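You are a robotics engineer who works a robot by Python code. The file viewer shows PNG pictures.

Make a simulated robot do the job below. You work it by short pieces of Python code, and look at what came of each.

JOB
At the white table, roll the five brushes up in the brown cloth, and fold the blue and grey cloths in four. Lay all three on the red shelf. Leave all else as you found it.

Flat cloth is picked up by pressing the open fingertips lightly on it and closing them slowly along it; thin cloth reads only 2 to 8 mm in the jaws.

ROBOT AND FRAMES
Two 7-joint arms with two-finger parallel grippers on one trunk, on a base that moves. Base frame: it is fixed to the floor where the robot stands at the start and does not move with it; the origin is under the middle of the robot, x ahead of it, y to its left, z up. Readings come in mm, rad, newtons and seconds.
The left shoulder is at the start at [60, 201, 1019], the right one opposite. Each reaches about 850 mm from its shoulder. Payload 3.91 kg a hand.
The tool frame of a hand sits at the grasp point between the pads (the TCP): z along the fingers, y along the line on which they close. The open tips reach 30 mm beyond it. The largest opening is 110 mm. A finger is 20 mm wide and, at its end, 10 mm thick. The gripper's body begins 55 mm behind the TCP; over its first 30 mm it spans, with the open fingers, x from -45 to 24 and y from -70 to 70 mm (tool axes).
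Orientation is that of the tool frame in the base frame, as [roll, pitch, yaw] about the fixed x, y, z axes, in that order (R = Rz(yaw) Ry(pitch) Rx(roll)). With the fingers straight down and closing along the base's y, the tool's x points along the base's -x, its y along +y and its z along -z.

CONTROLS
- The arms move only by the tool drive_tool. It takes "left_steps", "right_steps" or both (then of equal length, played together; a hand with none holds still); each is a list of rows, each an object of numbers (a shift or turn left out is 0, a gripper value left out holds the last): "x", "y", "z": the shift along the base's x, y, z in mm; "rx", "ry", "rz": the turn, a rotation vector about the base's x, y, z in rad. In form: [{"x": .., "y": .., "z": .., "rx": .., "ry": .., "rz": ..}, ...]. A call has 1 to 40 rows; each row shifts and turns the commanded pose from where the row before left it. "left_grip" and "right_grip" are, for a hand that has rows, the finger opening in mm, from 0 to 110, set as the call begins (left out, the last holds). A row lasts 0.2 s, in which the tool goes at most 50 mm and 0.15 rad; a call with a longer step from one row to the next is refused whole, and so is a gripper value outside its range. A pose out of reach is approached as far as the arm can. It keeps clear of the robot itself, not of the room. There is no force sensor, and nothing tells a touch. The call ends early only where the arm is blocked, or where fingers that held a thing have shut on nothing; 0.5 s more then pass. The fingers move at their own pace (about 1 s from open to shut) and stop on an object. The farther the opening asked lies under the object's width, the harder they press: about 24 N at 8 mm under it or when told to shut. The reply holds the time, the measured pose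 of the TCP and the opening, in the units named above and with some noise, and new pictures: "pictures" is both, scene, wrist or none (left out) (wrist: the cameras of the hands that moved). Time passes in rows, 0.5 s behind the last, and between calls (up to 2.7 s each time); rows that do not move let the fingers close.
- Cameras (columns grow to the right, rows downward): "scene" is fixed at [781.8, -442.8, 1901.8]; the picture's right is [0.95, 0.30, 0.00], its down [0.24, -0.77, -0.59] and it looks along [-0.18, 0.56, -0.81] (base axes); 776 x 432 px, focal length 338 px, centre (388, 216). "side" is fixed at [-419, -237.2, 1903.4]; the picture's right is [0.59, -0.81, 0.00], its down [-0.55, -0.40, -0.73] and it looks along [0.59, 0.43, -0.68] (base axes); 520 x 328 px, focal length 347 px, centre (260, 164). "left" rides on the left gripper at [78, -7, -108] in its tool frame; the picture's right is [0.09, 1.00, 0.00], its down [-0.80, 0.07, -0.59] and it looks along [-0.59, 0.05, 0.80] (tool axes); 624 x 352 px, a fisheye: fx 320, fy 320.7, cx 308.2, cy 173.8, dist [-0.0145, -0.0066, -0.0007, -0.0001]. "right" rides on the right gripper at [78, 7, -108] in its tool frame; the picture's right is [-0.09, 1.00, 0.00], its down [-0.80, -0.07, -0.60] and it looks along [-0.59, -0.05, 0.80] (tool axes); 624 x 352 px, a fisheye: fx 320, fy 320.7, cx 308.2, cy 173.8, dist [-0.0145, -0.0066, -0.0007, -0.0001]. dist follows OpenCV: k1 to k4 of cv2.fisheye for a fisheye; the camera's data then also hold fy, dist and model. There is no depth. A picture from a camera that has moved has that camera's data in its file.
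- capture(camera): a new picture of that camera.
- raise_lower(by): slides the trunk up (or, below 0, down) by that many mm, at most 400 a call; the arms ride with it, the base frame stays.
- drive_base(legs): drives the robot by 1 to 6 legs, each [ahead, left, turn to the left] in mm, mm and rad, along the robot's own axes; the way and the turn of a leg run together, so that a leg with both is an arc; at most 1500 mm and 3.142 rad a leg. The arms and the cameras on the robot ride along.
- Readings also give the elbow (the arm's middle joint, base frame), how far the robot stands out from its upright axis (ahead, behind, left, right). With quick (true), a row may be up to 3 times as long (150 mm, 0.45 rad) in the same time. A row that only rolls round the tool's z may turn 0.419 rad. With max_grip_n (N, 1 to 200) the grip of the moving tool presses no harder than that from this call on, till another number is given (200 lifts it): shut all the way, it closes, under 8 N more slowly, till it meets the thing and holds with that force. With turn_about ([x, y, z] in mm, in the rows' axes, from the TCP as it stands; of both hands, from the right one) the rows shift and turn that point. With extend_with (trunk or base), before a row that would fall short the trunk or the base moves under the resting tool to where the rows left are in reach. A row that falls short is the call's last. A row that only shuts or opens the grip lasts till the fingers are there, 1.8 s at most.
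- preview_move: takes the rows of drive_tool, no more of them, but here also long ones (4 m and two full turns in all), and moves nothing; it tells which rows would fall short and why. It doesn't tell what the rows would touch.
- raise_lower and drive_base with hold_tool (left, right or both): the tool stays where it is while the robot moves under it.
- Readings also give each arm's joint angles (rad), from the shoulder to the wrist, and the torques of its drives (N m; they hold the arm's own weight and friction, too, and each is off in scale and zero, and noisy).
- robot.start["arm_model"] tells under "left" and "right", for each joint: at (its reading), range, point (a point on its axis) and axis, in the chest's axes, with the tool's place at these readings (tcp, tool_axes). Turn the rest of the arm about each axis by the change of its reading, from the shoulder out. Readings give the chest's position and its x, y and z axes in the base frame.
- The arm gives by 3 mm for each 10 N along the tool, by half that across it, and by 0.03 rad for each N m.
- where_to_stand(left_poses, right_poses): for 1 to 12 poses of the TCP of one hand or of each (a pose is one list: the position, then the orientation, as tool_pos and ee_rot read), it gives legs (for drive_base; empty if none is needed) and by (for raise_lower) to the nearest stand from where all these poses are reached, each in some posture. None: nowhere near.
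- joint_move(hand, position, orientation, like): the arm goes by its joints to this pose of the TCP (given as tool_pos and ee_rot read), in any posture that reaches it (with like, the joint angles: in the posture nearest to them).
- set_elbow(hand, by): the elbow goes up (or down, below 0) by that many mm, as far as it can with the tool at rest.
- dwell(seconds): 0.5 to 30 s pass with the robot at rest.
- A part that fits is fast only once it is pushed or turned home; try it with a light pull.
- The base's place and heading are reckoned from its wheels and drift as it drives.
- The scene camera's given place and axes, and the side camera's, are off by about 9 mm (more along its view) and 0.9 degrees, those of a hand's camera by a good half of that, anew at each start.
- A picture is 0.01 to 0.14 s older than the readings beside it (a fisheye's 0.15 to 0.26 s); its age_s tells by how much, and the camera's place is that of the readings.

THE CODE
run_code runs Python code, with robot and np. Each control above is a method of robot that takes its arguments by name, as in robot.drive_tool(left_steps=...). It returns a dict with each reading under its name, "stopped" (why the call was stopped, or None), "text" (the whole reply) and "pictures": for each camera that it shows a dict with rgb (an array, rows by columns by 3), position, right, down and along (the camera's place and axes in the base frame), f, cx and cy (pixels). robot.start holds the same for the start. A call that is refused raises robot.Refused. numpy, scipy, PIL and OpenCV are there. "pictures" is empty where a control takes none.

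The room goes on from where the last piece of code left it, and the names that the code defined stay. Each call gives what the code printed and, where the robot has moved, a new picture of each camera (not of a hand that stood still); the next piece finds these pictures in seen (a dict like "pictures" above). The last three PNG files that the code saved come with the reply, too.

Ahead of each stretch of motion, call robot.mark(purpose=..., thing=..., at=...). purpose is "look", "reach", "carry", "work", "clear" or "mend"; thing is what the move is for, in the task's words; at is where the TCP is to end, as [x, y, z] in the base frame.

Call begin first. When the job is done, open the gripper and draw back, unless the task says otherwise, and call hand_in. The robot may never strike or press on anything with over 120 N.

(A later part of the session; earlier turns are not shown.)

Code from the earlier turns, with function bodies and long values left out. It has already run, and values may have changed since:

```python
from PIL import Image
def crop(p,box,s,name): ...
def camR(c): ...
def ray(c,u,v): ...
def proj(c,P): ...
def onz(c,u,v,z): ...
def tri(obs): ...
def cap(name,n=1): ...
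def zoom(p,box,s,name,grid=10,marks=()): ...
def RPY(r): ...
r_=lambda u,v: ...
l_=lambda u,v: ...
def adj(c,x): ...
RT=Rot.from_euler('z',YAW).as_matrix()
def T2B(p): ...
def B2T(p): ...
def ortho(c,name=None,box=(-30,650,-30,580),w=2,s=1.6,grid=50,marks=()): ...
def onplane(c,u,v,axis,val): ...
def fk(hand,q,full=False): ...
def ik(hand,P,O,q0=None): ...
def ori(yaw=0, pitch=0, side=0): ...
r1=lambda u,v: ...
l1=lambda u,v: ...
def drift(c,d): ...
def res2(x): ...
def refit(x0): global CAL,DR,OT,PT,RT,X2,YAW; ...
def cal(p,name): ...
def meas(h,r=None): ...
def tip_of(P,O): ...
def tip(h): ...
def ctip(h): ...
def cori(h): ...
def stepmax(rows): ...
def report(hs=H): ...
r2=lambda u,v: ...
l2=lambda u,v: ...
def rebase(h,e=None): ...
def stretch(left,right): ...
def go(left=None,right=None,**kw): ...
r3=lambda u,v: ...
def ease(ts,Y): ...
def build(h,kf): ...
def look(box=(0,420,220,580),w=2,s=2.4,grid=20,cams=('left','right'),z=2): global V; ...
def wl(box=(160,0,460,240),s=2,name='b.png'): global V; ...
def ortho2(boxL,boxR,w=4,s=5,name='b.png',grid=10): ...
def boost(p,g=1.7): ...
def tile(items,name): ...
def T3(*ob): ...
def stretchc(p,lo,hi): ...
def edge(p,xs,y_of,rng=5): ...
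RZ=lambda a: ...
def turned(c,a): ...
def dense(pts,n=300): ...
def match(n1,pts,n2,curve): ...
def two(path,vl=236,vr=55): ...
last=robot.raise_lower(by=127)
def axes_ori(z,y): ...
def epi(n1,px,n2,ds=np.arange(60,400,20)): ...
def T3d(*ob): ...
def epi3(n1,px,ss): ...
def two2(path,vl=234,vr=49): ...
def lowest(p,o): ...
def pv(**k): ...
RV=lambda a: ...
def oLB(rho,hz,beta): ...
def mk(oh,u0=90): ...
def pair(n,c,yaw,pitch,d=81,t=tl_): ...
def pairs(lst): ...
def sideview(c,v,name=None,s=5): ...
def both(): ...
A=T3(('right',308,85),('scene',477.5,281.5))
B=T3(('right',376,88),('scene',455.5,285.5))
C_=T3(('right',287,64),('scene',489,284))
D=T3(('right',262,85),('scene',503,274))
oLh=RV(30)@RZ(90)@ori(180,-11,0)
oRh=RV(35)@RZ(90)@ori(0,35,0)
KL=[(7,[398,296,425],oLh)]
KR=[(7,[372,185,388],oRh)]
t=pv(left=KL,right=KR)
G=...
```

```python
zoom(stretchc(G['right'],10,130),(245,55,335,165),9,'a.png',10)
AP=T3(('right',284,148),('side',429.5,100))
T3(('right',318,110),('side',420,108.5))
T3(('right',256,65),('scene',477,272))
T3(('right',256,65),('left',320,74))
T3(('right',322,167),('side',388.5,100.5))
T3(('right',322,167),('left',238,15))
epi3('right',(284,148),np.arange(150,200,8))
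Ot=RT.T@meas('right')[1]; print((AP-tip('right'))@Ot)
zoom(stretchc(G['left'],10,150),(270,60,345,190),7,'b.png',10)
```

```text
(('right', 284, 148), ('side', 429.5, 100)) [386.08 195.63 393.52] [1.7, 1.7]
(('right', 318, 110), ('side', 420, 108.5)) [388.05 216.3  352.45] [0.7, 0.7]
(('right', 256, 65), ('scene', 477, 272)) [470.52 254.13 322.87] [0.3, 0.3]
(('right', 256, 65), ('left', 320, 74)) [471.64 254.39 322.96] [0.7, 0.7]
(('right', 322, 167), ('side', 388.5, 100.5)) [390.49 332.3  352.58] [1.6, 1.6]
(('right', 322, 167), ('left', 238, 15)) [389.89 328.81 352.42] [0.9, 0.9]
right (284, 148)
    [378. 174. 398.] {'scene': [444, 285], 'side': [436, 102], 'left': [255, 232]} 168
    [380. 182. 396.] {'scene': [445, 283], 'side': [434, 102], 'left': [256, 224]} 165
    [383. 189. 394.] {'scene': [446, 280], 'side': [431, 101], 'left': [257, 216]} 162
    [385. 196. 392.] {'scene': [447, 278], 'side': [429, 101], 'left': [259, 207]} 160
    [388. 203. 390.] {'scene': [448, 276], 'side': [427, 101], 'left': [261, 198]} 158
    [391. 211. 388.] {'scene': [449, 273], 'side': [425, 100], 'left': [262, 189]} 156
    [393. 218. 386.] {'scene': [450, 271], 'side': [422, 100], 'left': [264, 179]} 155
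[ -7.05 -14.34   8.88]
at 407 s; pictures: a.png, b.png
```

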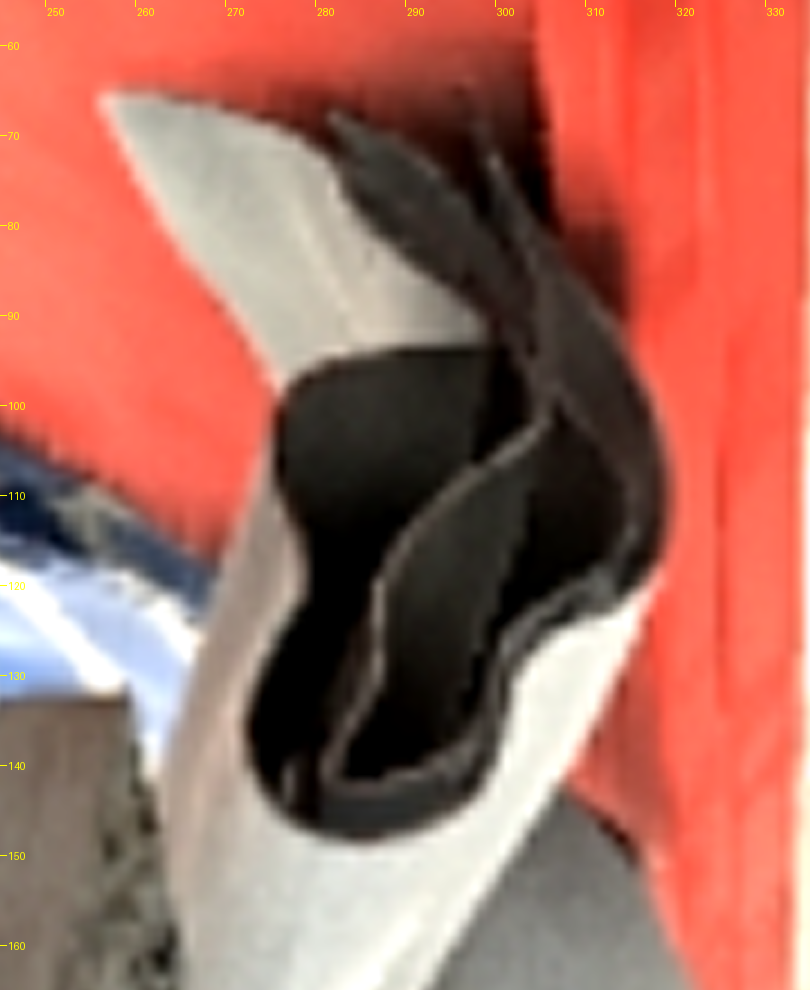

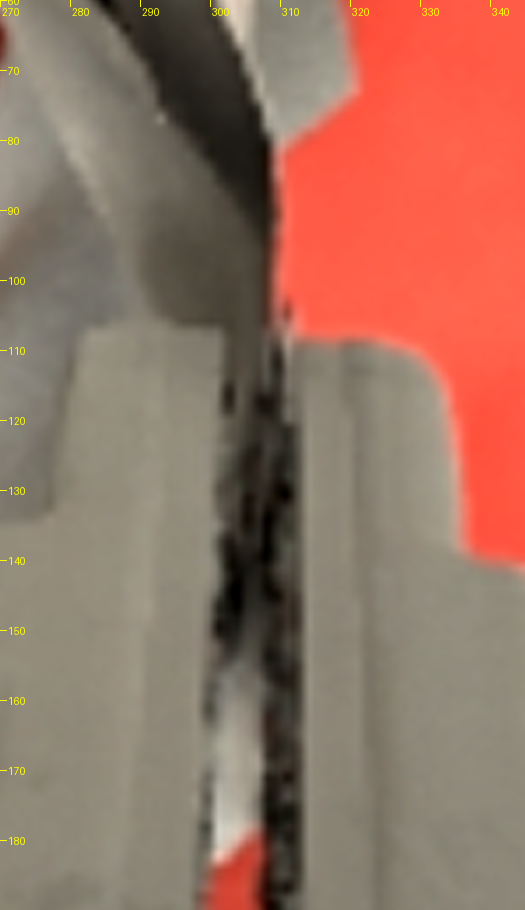

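```python
oRq=RV(14)@RZ(90)@ori(0,38,0); print(np.round(oRq,2))
KR=[(3,[383,188,397],oRq),(4,[391,228,375],None)]
t=pv(right=KR); print(t)
if 'every row' in t:
    go(right=KR,mark=('mend','folded grey cloth, take the other end of the spine'))
    G={n:cal(cap(n,8),n) for n in ('scene','right','left','side')}
    tile([(stretchc(G['right'],10,170),(220,40,400,240),4),(stretchc(G['side'],20,160),(380,70,440,125),10)],'a.png')
```

```text
[[ 0.15 -0.97  0.19]
 [-0.79  0.    0.62]
 [-0.6  -0.24 -0.76]]
every row is in reach
t 408.9 stopped None
  right tip [392.   227.12 374.58] err [ 1.01 -0.88 -0.41] rot err [ 0.02  0.14 -0.15] w 45.0
at 409 s; pictures: scene, right, side, a.png
```

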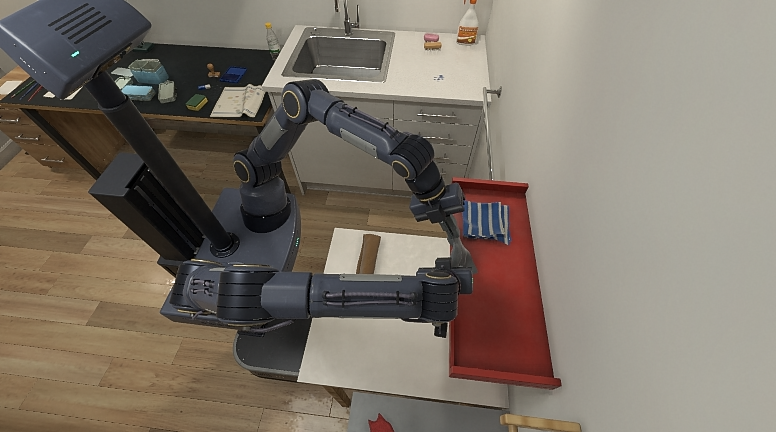

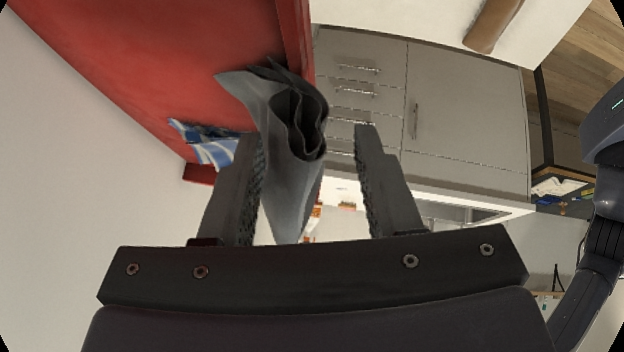

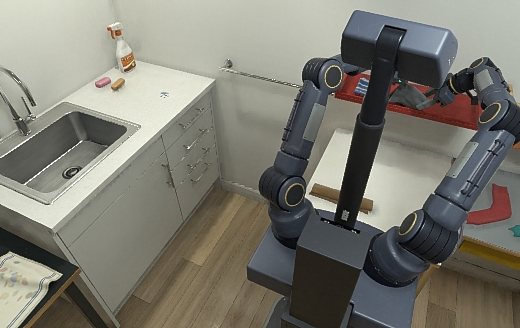

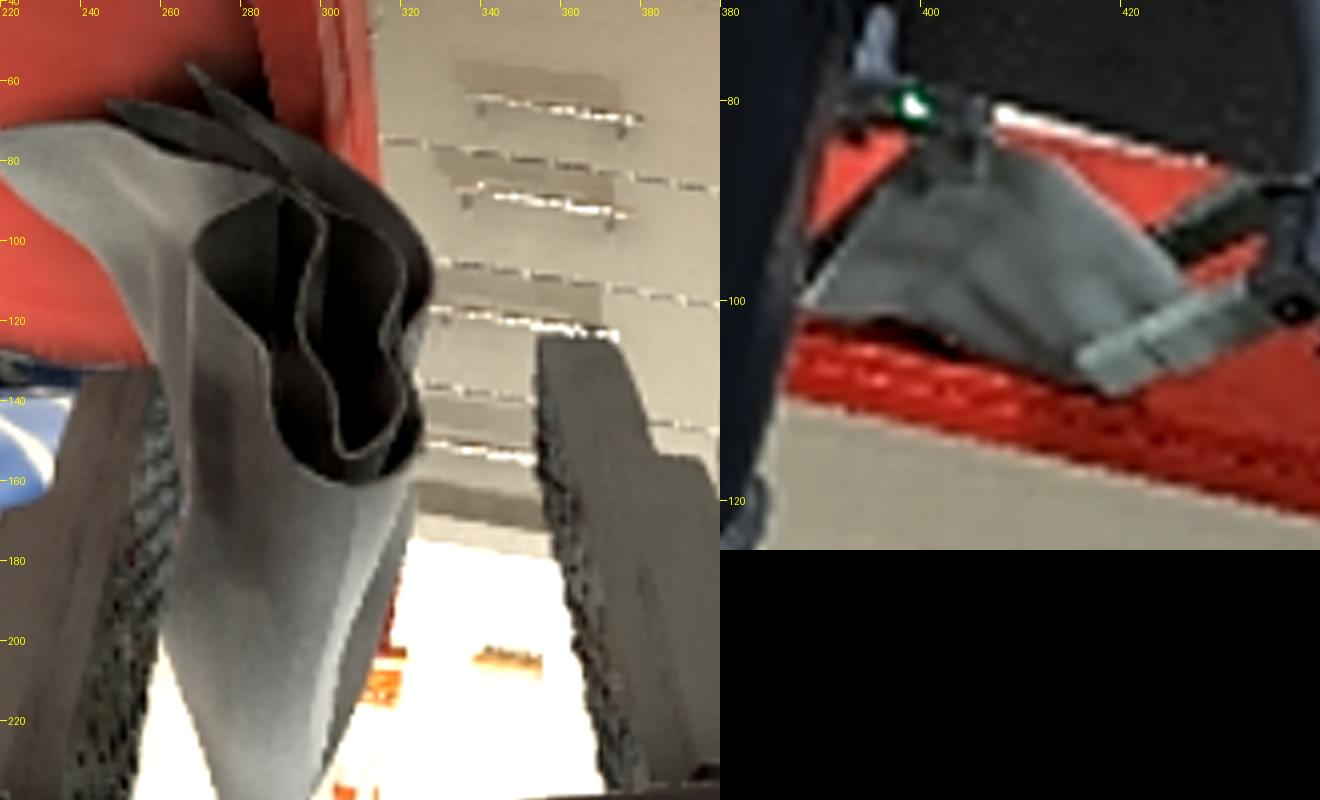

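```python
go(right=[(3,[394,230,372.5],None),(3,None,None)],rg=0,max_grip_n=200,mark=('mend','folded grey cloth, take the other end of the spine'))
G={n:cal(cap(n,8),n) for n in ('scene','right','left','side')}
tile([(stretchc(G['right'],10,170),(220,40,400,240),4),(stretchc(G['side'],20,160),(380,70,440,125),10)],'a.png')
print(np.linalg.norm(tip('left')-tip('right')),tip('left')-tip('right'))
```

```text
t 410.2 stopped None
  right tip [395.16 229.4  372.23] err [ 1.1  -0.64 -0.31] rot err [ 0.11 -0.03 -0.12] w 3.4
83.48085861819597 [ 3.69 65.15 52.06]
at 410 s; pictures: scene, right, side, a.png
```

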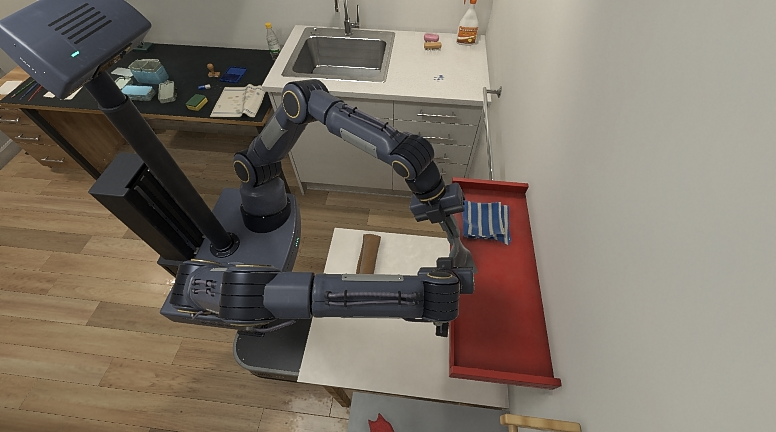

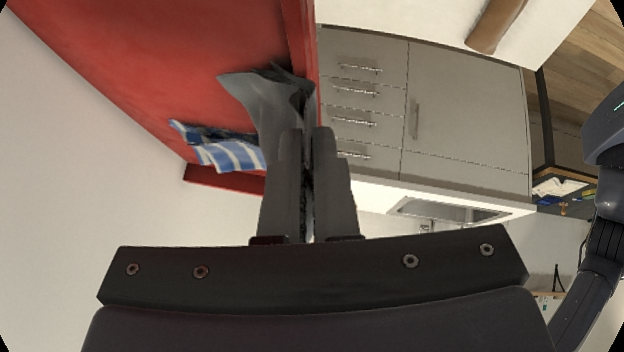

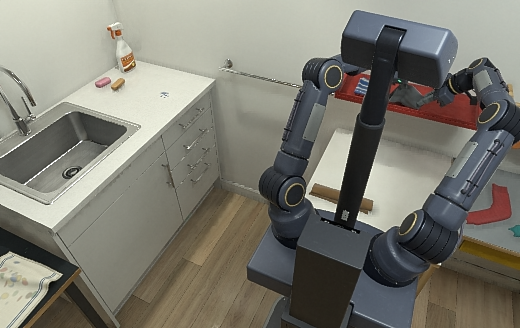

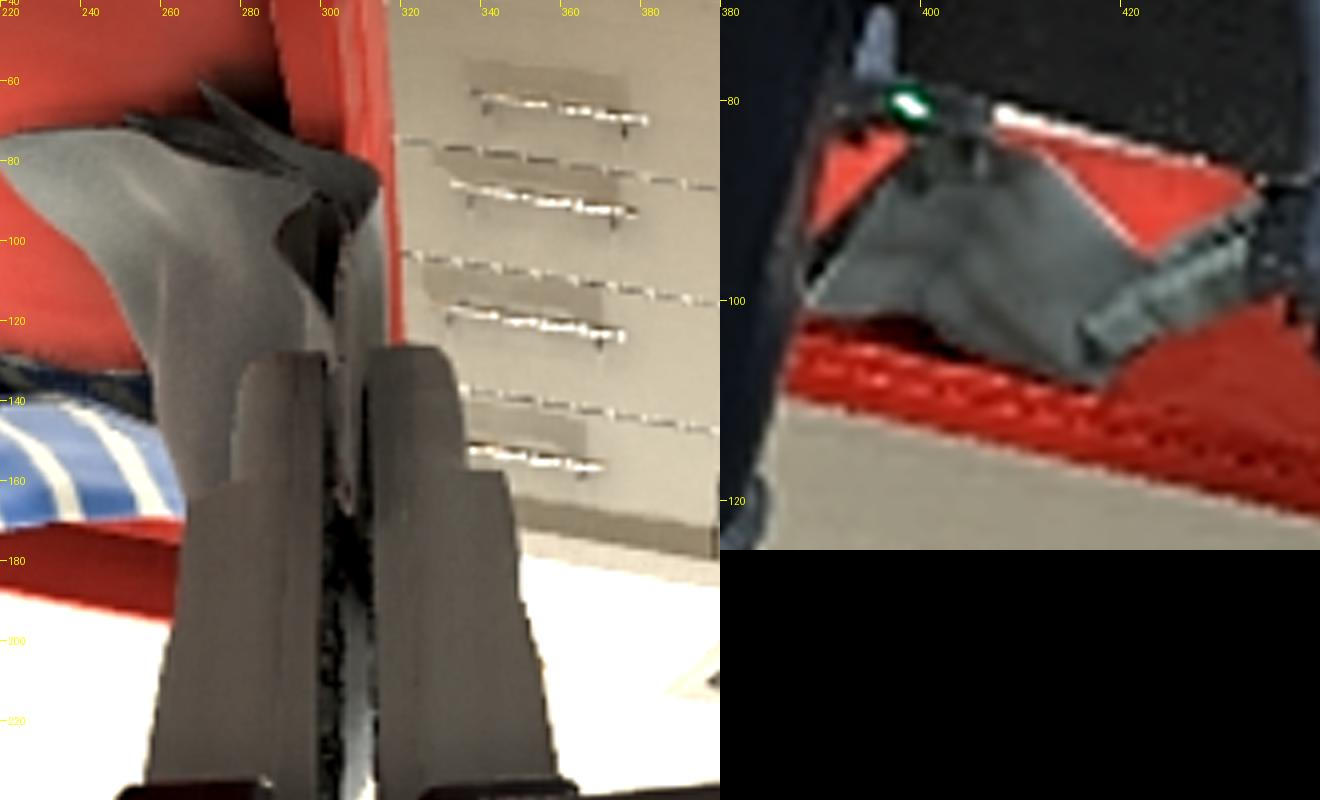

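```python
def pair2(n,c,pitch,dz=10,d=81,tL=11,tR=11):
    R=RV(pitch)@RZ(90); c=np.array(c,float); e=R@np.array([d/2,0,0]); f=R@np.array([0,0,-1.])
    return (n,c+e-f*dz/2,R@ori(180,-tL,0)),(n,c-e+f*dz/2,R@ori(0,tR,0))
def pairs2(lst,**k):
    z=[pair2(*a,**k) for a in lst]; return [q[0] for q in z],[q[1] for q in z]
a,b=pairs2([(5,[420,260,440],28),(4,[470,260,445],34),(1,[470,260,445],34)])
t=pv(left=a,right=b); print(t)
if 'every row' in t:
    go(left=a,right=b,mark=('carry','folded grey cloth','right'))
```

```text
every row is in reach
t 412.7 stopped None
  left tip [468.92 298.58 448.53] err [ 1.68 -1.93 -0.63] rot err [-0.13 -0.02  0.24] w 3.1
  right tip [473.67 218.8  440.43] err [ 0.75 -0.85 -0.54] rot err [ 0.33 -0.28  0.02] w 3.4
at 413 s; pictures: scene, right, left, side
```

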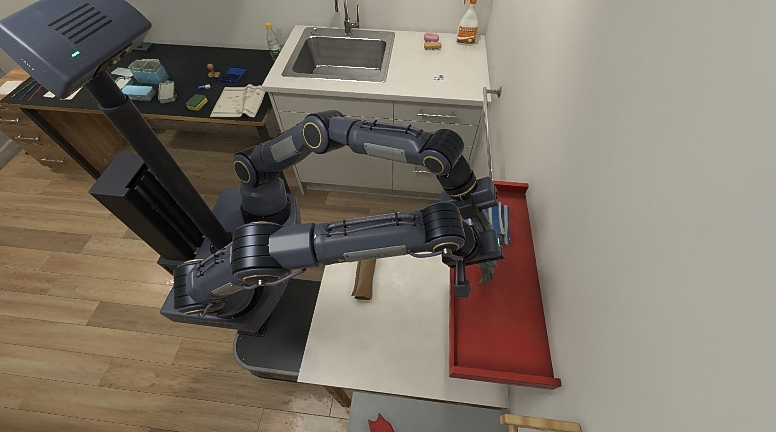

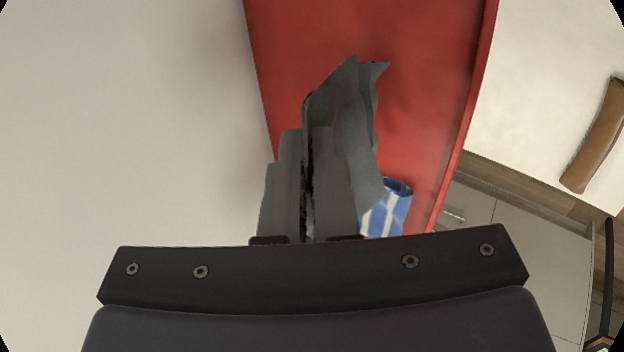

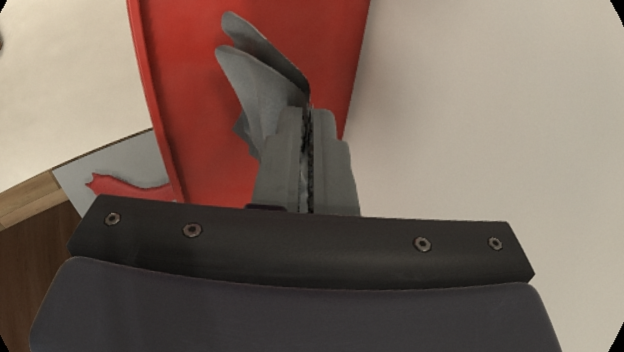

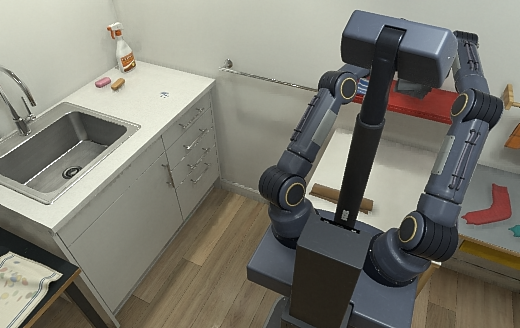

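```python
G={n:cal(cap(n,8),n) for n in ('scene','right','left','side')}
tile([(stretchc(G['right'],10,160),(240,20,450,240),3.4),(stretchc(G['left'],10,160),(170,0,380,220),3.4)],'a.png')
tile([(stretchc(G['scene'],20,140),(455,205,535,298),9),(stretchc(G['side'],20,160),(380,70,440,125),10)],'c.png')
```

```text
at 413 s; pictures: a.png, c.png
```

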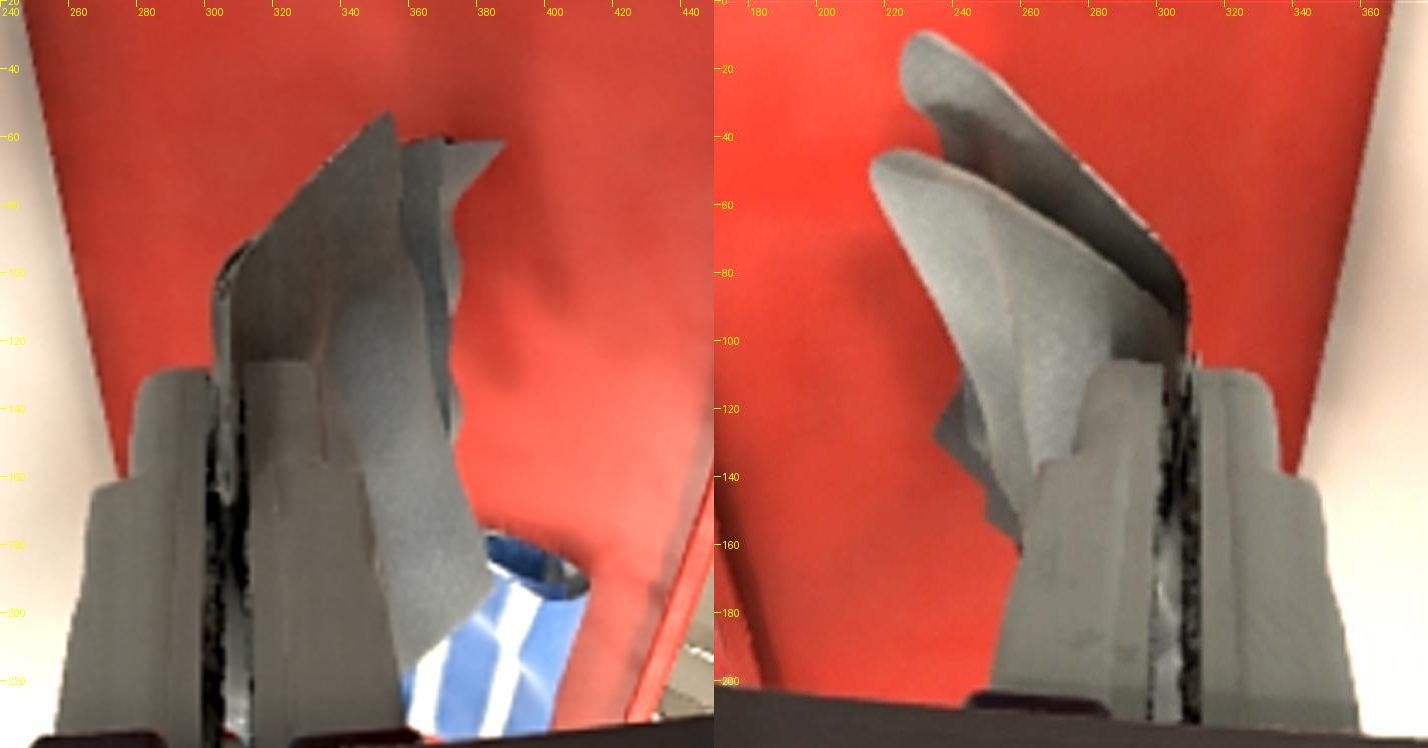

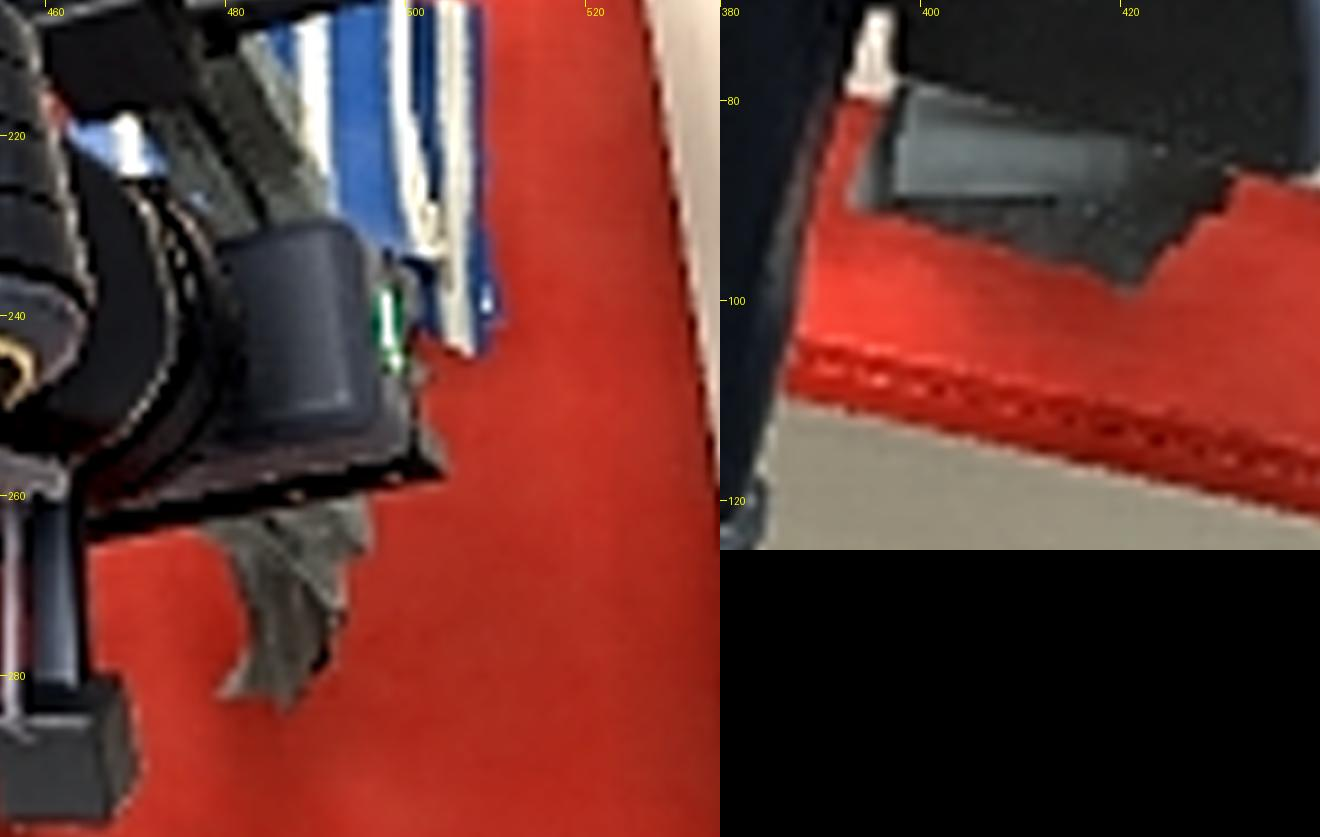

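```python
T3(('right',388,61),('left',234,128))
T3(('right',388,61),('side',421,99))
T3(('right',353,53),('scene',487,284))
T3(('right',353,53),('left',258,160))
T3(('right',385,191),('left',217,48))
T3(('left',217,48),('side',397.5,90))
T3(('left',227,14),('side',393,90.5))
T3(('right',371,61),('left',250,152))
for path in ([(3,[462,260,420],36),(3,[490,260,396],40),(3,[528,260,370],46),(3,[562,260,343],50)],[(3,[462,260,420],36),(3,[490,260,396],40),(3,[528,260,370],46),(3,[575,260,343],50),(3,[590,260,362],60)]):
    a,b=pairs2(path); print(pv(left=a,right=b),[lowest(k[1],k[2]) for k in (a[3],b[3])])
```

```text
(('right', 388, 61), ('left', 234, 128)) [471.15 217.71 339.39] [0.8, 0.8]
(('right', 388, 61), ('side', 421, 99)) [470.37 218.08 342.52] [2.1, 2.1]
(('right', 353, 53), ('scene', 487, 284)) [479.27 197.69 377.35] [0.5, 0.5]
(('right', 353, 53), ('left', 258, 160)) [481.4  200.68 370.4 ] [1.2, 1.2]
(('right', 385, 191), ('left', 217, 48)) [451.25 313.28 373.75] [1.0, 1.0]
(('left', 217, 48), ('side', 397.5, 90)) [452.81 312.57 371.32] [0.6, 0.6]
(('left', 227, 14), ('side', 393, 90.5)) [465.07 328.79 358.09] [0.3, 0.3]
(('right', 371, 61), ('left', 250, 152)) [474.51 207.58 363.79] [1.2, 1.2]
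every row is in reach [array([453., 340., 343.]), array([460., 180., 337.])]
every row is in reach [array([466., 340., 343.]), array([473., 180., 337.])]
at 413 s; pictures: scene, side
```

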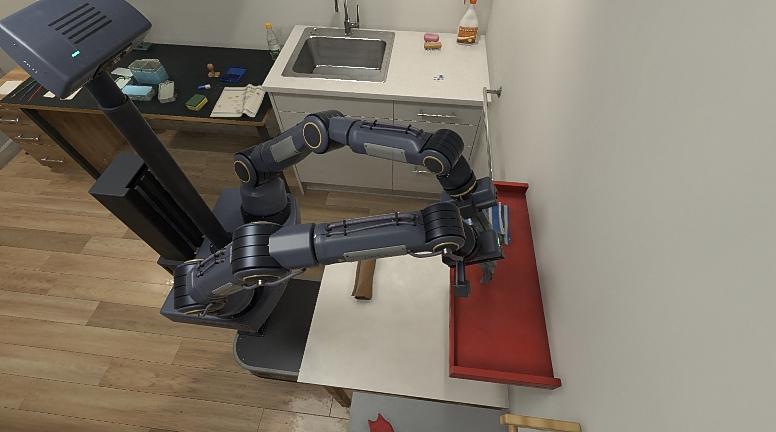

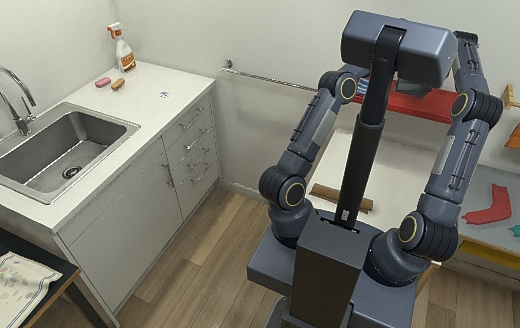

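```python
a,b=pairs2([(2,[478,260,428],36),(3,[503,260,402],40),(3,[534,260,373],45),(3,[557,260,345],48)],dz=8)
t=pv(left=a,right=b); print(t)
if 'every row' in t:
    go(left=a,right=b,mark=('carry','folded grey cloth','right'))
    G={n:cal(cap(n,8),n) for n in ('scene','right','left','side')}
    tile([(stretchc(G['right'],10,160),(240,20,470,240),3.1),(stretchc(G['left'],10,160),(150,0,380,220),3.1)],'a.png')
    ims=[ortho(stretchc(G[n],10,170),None,box=(440,630,170,360),w=325,s=2.5,grid=25) for n in ('right','left','scene')]
    o=Image.new('RGB',(ims[0].width*3,ims[0].height))
    for i,im in enumerate(ims): o.paste(im,(i*im.width,0))
    o.save('b.png')
```

```text
every row is in reach
t 415.7 stopped None
  left tip [555.11 299.19 347.05] err [ 1.03 -1.37 -0.65] rot err [ 0.1  -0.11  0.09] w 3.1
  right tip [560.83 219.13 342.09] err [ 0.83 -0.51 -0.3 ] rot err [ 0.3  -0.11  0.1 ] w 3.3
at 416 s; pictures: scene, right, left, side, a.png, b.png
```

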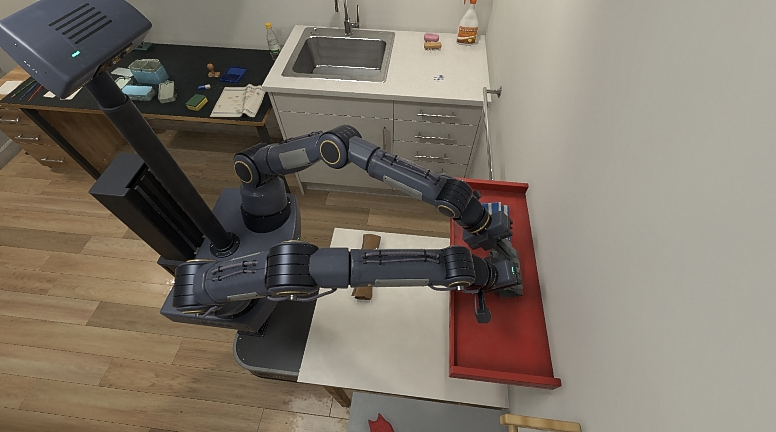

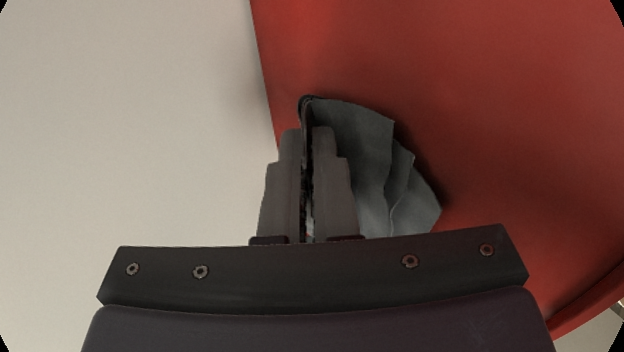

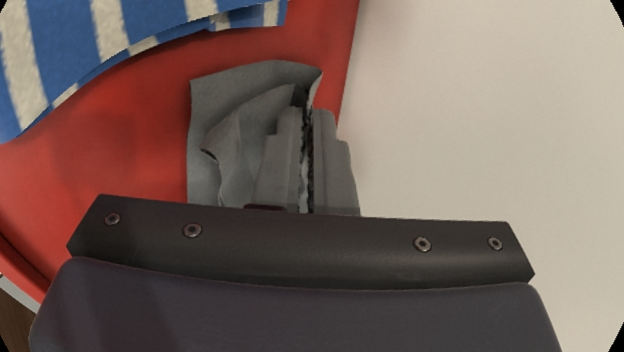

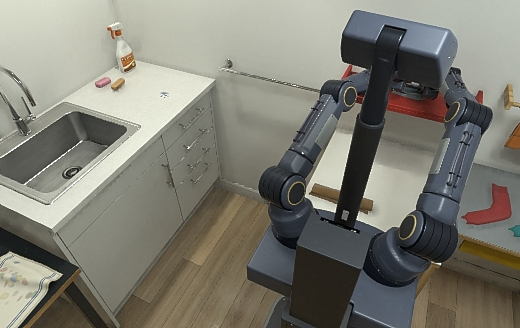

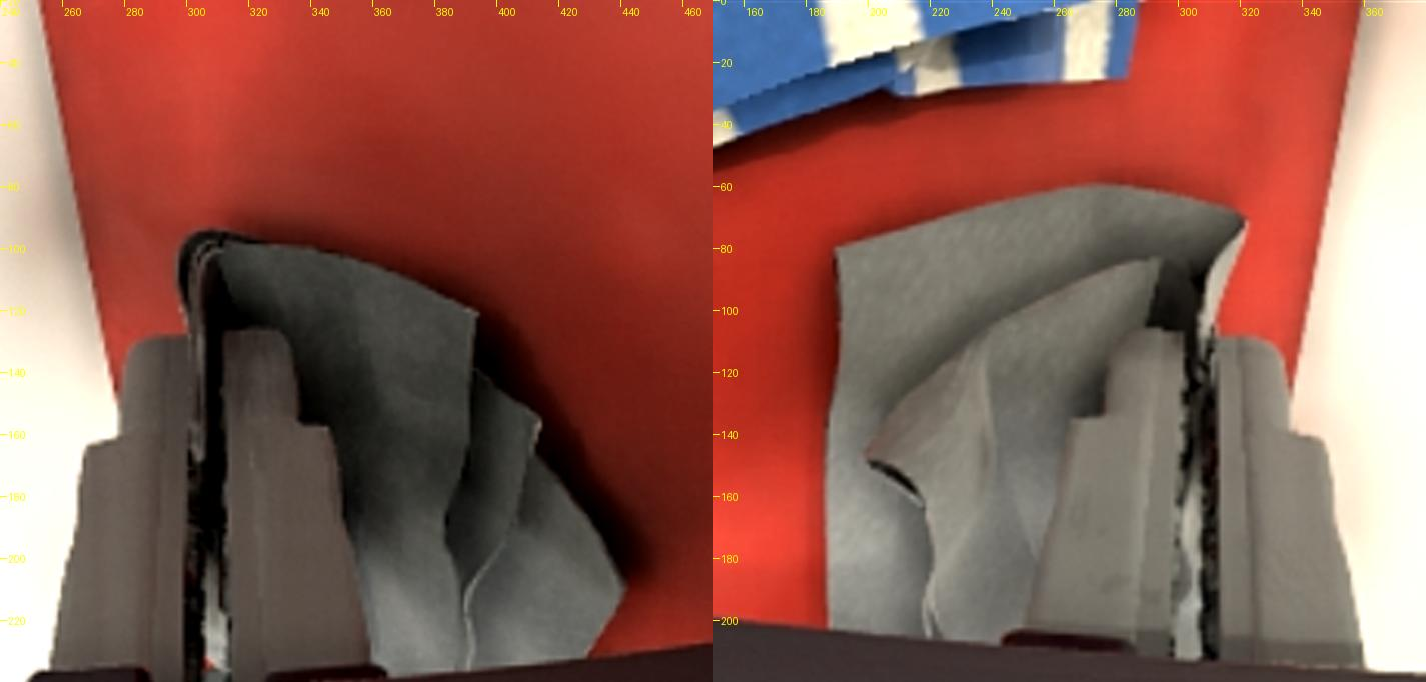

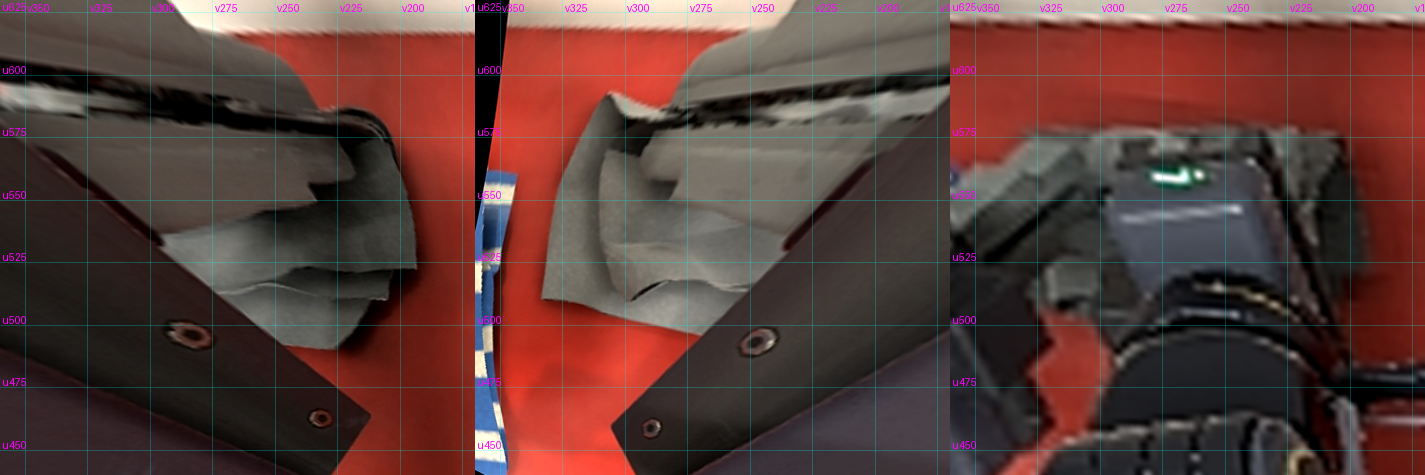

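```python
a,b=pairs2([(4,[577,260,370],55),(2,[577,260,370],55)],dz=6)
t=pv(left=a,right=b); print(t,[lowest(k[1],k[2]) for k in (a[0],b[0])])
if 'every row' in t:
    go(left=a,right=b,lg=60,rg=60,max_grip_n=200,mark=('clear','folded grey cloth','right'))
    G={n:cal(cap(n,8),n) for n in ('scene','right','left','side')}
    tile([(stretchc(G['right'],10,160),(220,20,480,240),2.8),(stretchc(G['left'],10,160),(140,0,400,220),2.8)],'a.png')
```

```text
every row is in reach [array([470., 340., 360.]), array([475., 180., 356.])]
t 417.5 stopped None
  left tip [576.19 299.12 371.48] err [ 1.6  -1.45 -0.29] rot err [ 0.25 -0.15 -0.  ] w 60.3
  right tip [579.78 218.98 367.48] err [ 0.3  -0.57 -0.84] rot err [ 0.04 -0.11  0.08] w 59.7
at 418 s; pictures: scene, right, left, side, a.png
```

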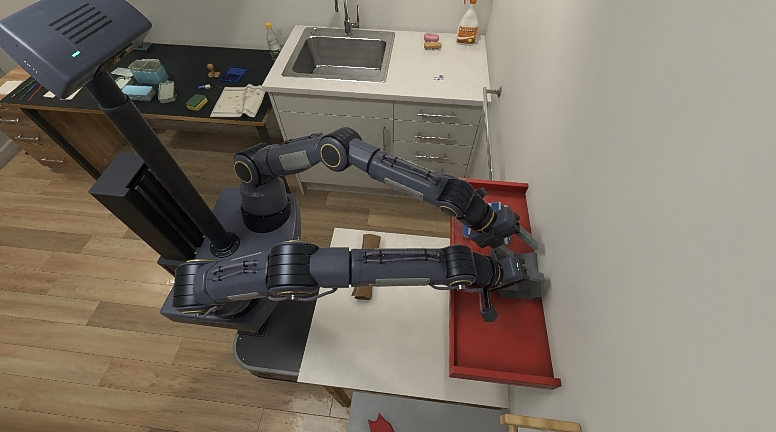

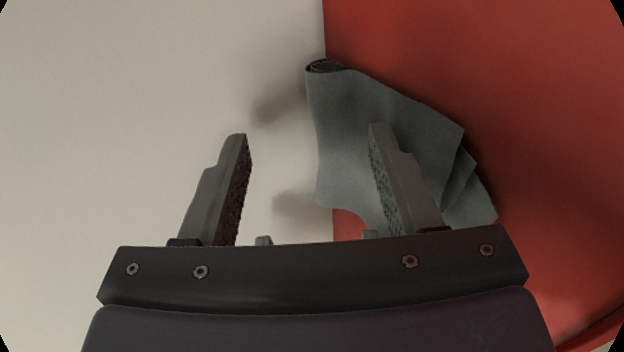

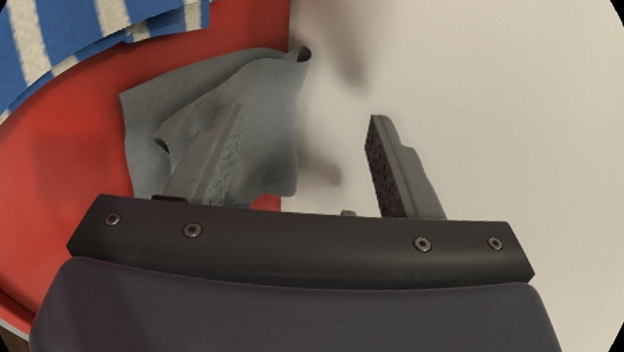

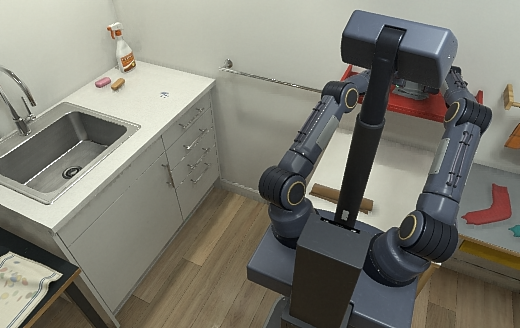

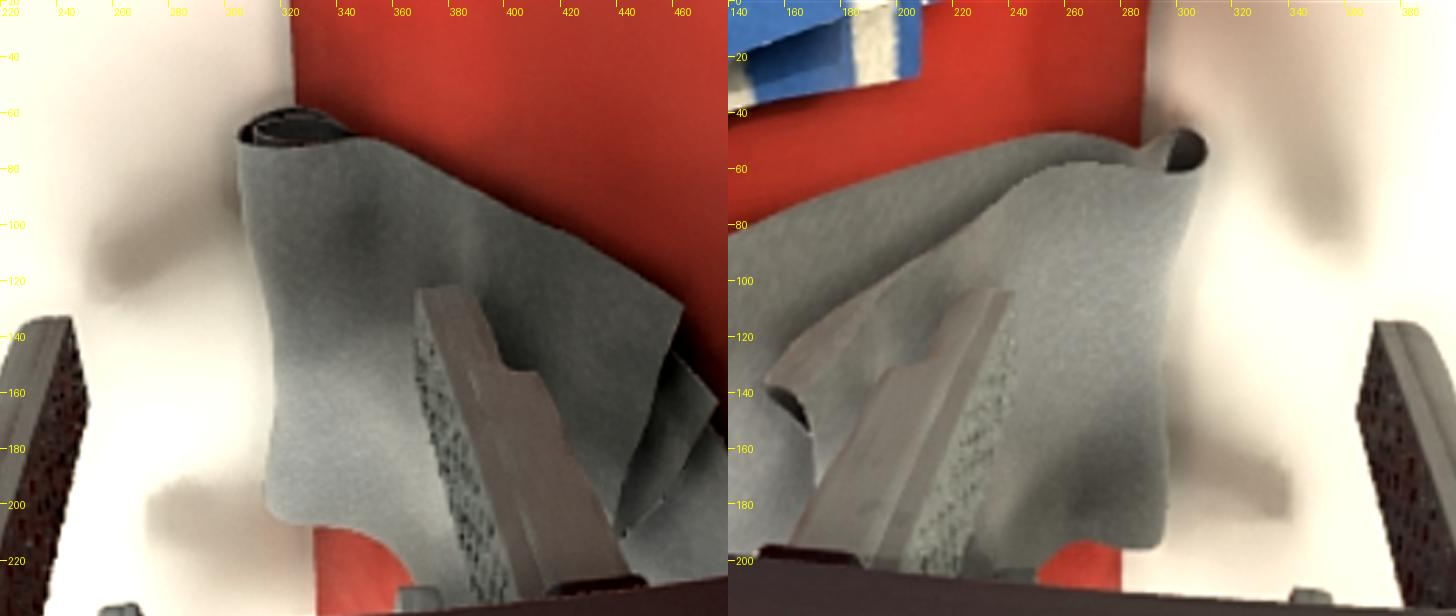

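```python
ims=[ortho(stretchc(G[n],10,170),None,box=(460,640,170,360),w=326,s=3.6,grid=25) for n in ('right','left')]
o=Image.new('RGB',(ims[0].width*2,ims[0].height))
for i,im in enumerate(ims): o.paste(im,(i*im.width,0))
o.save('b.png')
tile([(stretchc(G['scene'],15,150),(475,225,555,305),9),(stretchc(G['side'],20,160),(380,70,440,115),10)],'c.png')
T3(('right',306,68),('left',294,195))
T3(('right',316,203),('left',310,52))
T3(('right',464,129),('scene',499,299))
```

```text
(('right', 306, 68), ('left', 294, 195)) [608.61 195.28 345.4 ] [0.8, 0.8]
(('right', 316, 203), ('left', 310, 52)) [612.28 318.11 345.91] [1.3, 1.3]
(('right', 464, 129), ('scene', 499, 299)) [513.82 178.97 343.97] [0.2, 0.2]
at 418 s; pictures: b.png, c.png
```

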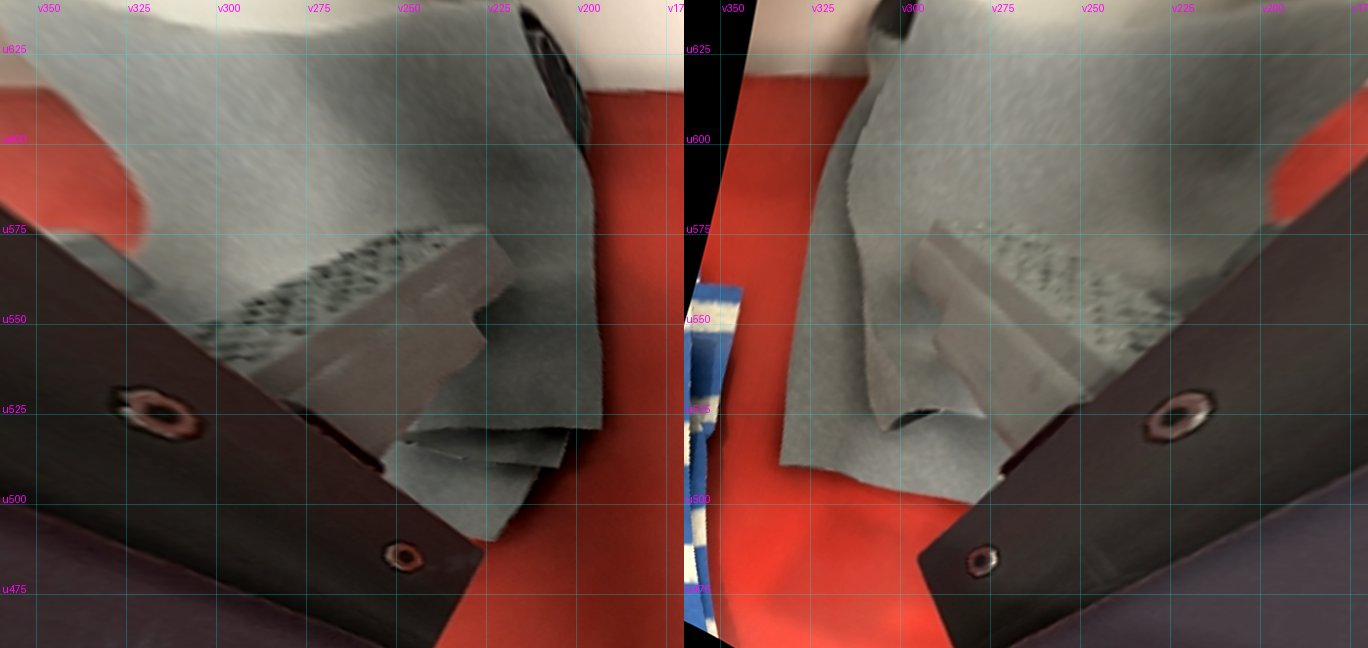

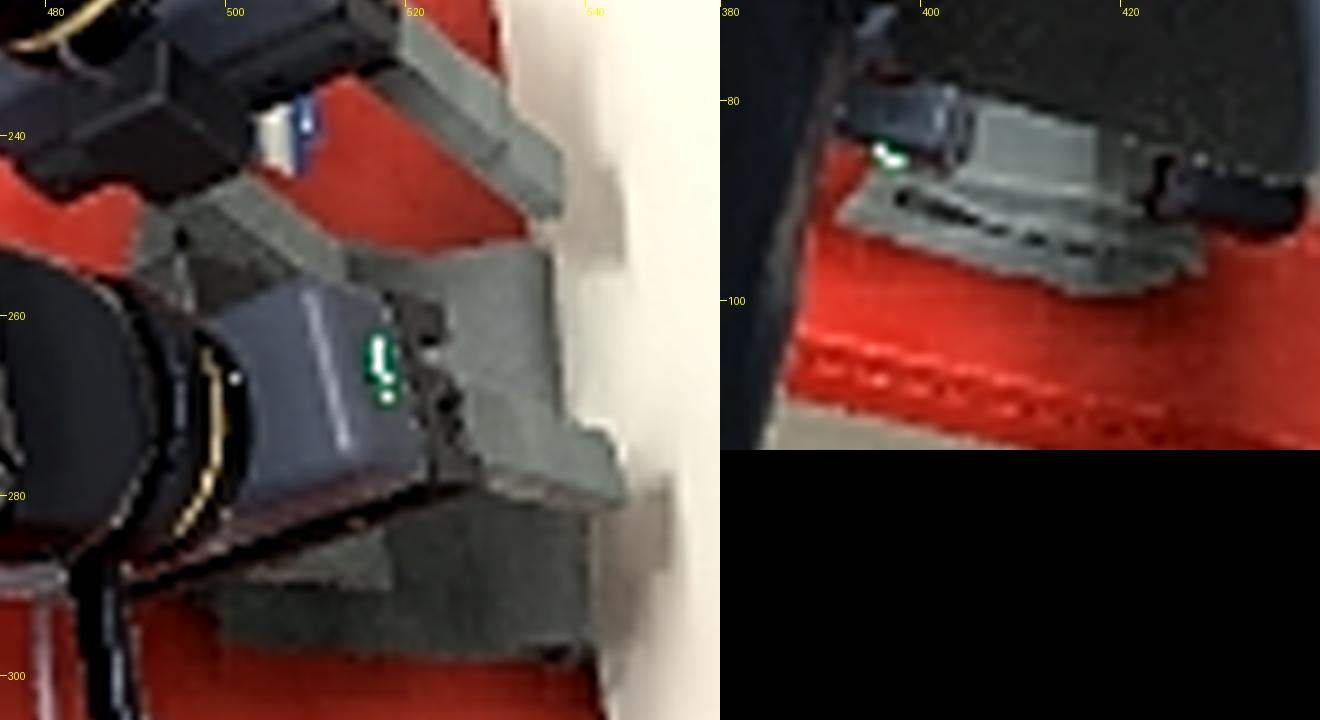

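```python
oS=RV(50)@RZ(90)@ori(0,4,0); yl=oS[:,1]*(-1 if oS[2,1]>0 else 1); print(np.round(oS,2),yl)
def cpt(p): return np.array(p,float)-40*yl
KL=[(3,[548,306,398],RV(52)@RZ(90)@ori(180,-11,0)),(6,[400,380,430],RV(32)@RZ(90)@ori(180,-5,0))]
KR=[(3,cpt([563,219,343]),None),(4,cpt([566,217,330]),oS),(2,cpt([566,217,323.5]),None)]
KR[0]=(3,None,None)
t=pv(left=KL,right=KR+[(5,cpt([545,231,323.5]),None)]); print(t,lowest(cpt([545,231,323.5]),oS))
if 'every row' in t:
    go(left=KL,right=KR,mark=('mend','folded grey cloth, square its top layers','right'))
    G={n:cal(cap(n,6),n) for n in ('scene','right','left','side')}
    ims=[ortho(stretchc(G[n],10,170),None,box=(460,640,170,360),w=326,s=2.5,grid=25) for n in ('right','left','scene')]
    o=Image.new('RGB',(ims[0].width*3,ims[0].height))
    for i,im in enumerate(ims): o.paste(im,(i*im.width,0))
    o.save('b.png')
```

```text
[[ 0.05 -0.64  0.76]
 [-1.    0.    0.07]
 [-0.04 -0.77 -0.64]] [-0.64  0.   -0.77]
every row is in reach [462. 201. 354.]
t 419.8 stopped None
  left tip [400.69 378.87 429.03] err [ 0.61 -1.14 -1.02] rot err [ 0.16 -0.2  -0.2 ] w 60.3
  right tip [591.78 217.22 356.42] err [-0.04  0.18  2.15] rot err [ 0.14 -0.32 -0.02] w 59.2
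at 420 s; pictures: scene, right, left, side, b.png
```

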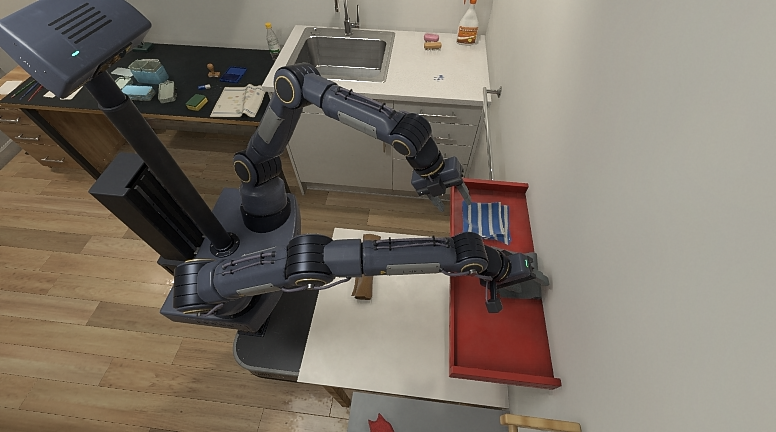

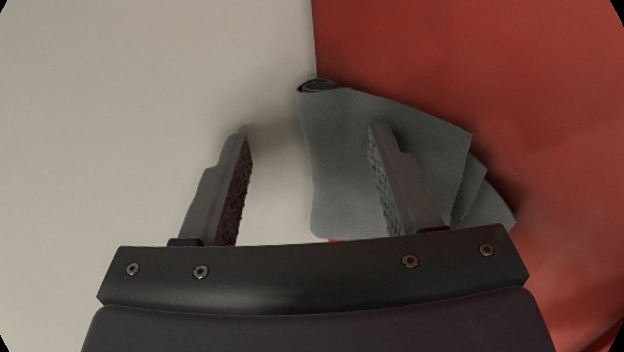

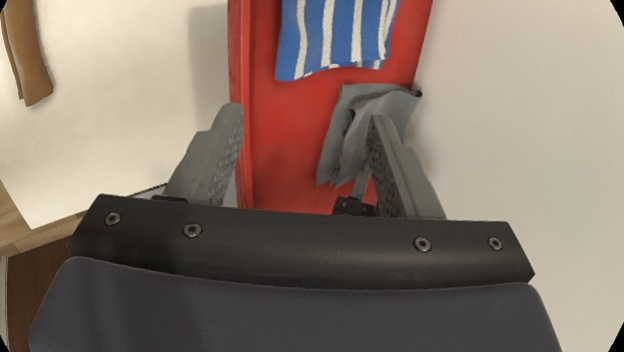

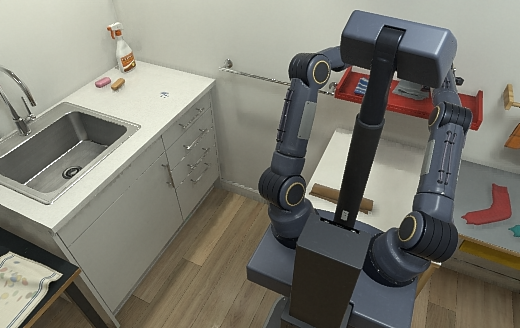

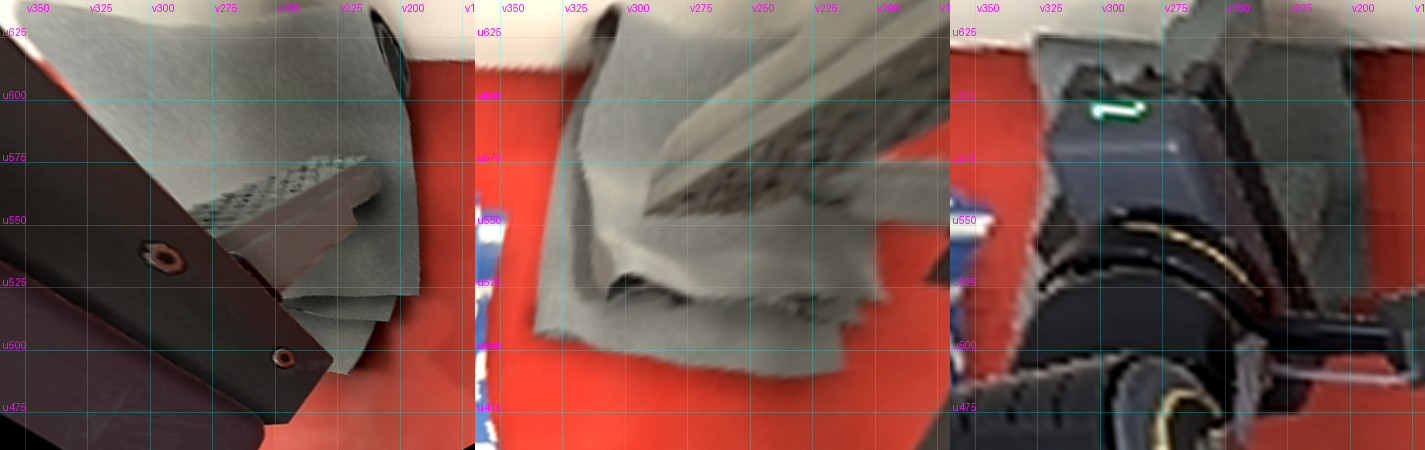

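```python
go(right=[(5,cpt([545,230,324]),None)],mark=('mend','folded grey cloth, square its top layers'))
G={n:cal(cap(n,6),n) for n in ('scene','right','left','side')}
ims=[ortho(stretchc(G[n],10,170),None,box=(450,640,170,360),w=326,s=2.5,grid=25) for n in ('right','left','scene')]
o=Image.new('RGB',(ims[0].width*3,ims[0].height))
for i,im in enumerate(ims): o.paste(im,(i*im.width,0))
o.save('b.png')
```

```text
t 421.0 stopped None
  right tip [570.92 229.69 356.62] err [ 0.1  -0.31  1.85] rot err [ 0.03 -0.33 -0.02] w 59.2
at 421 s; pictures: scene, right, side, b.png
```

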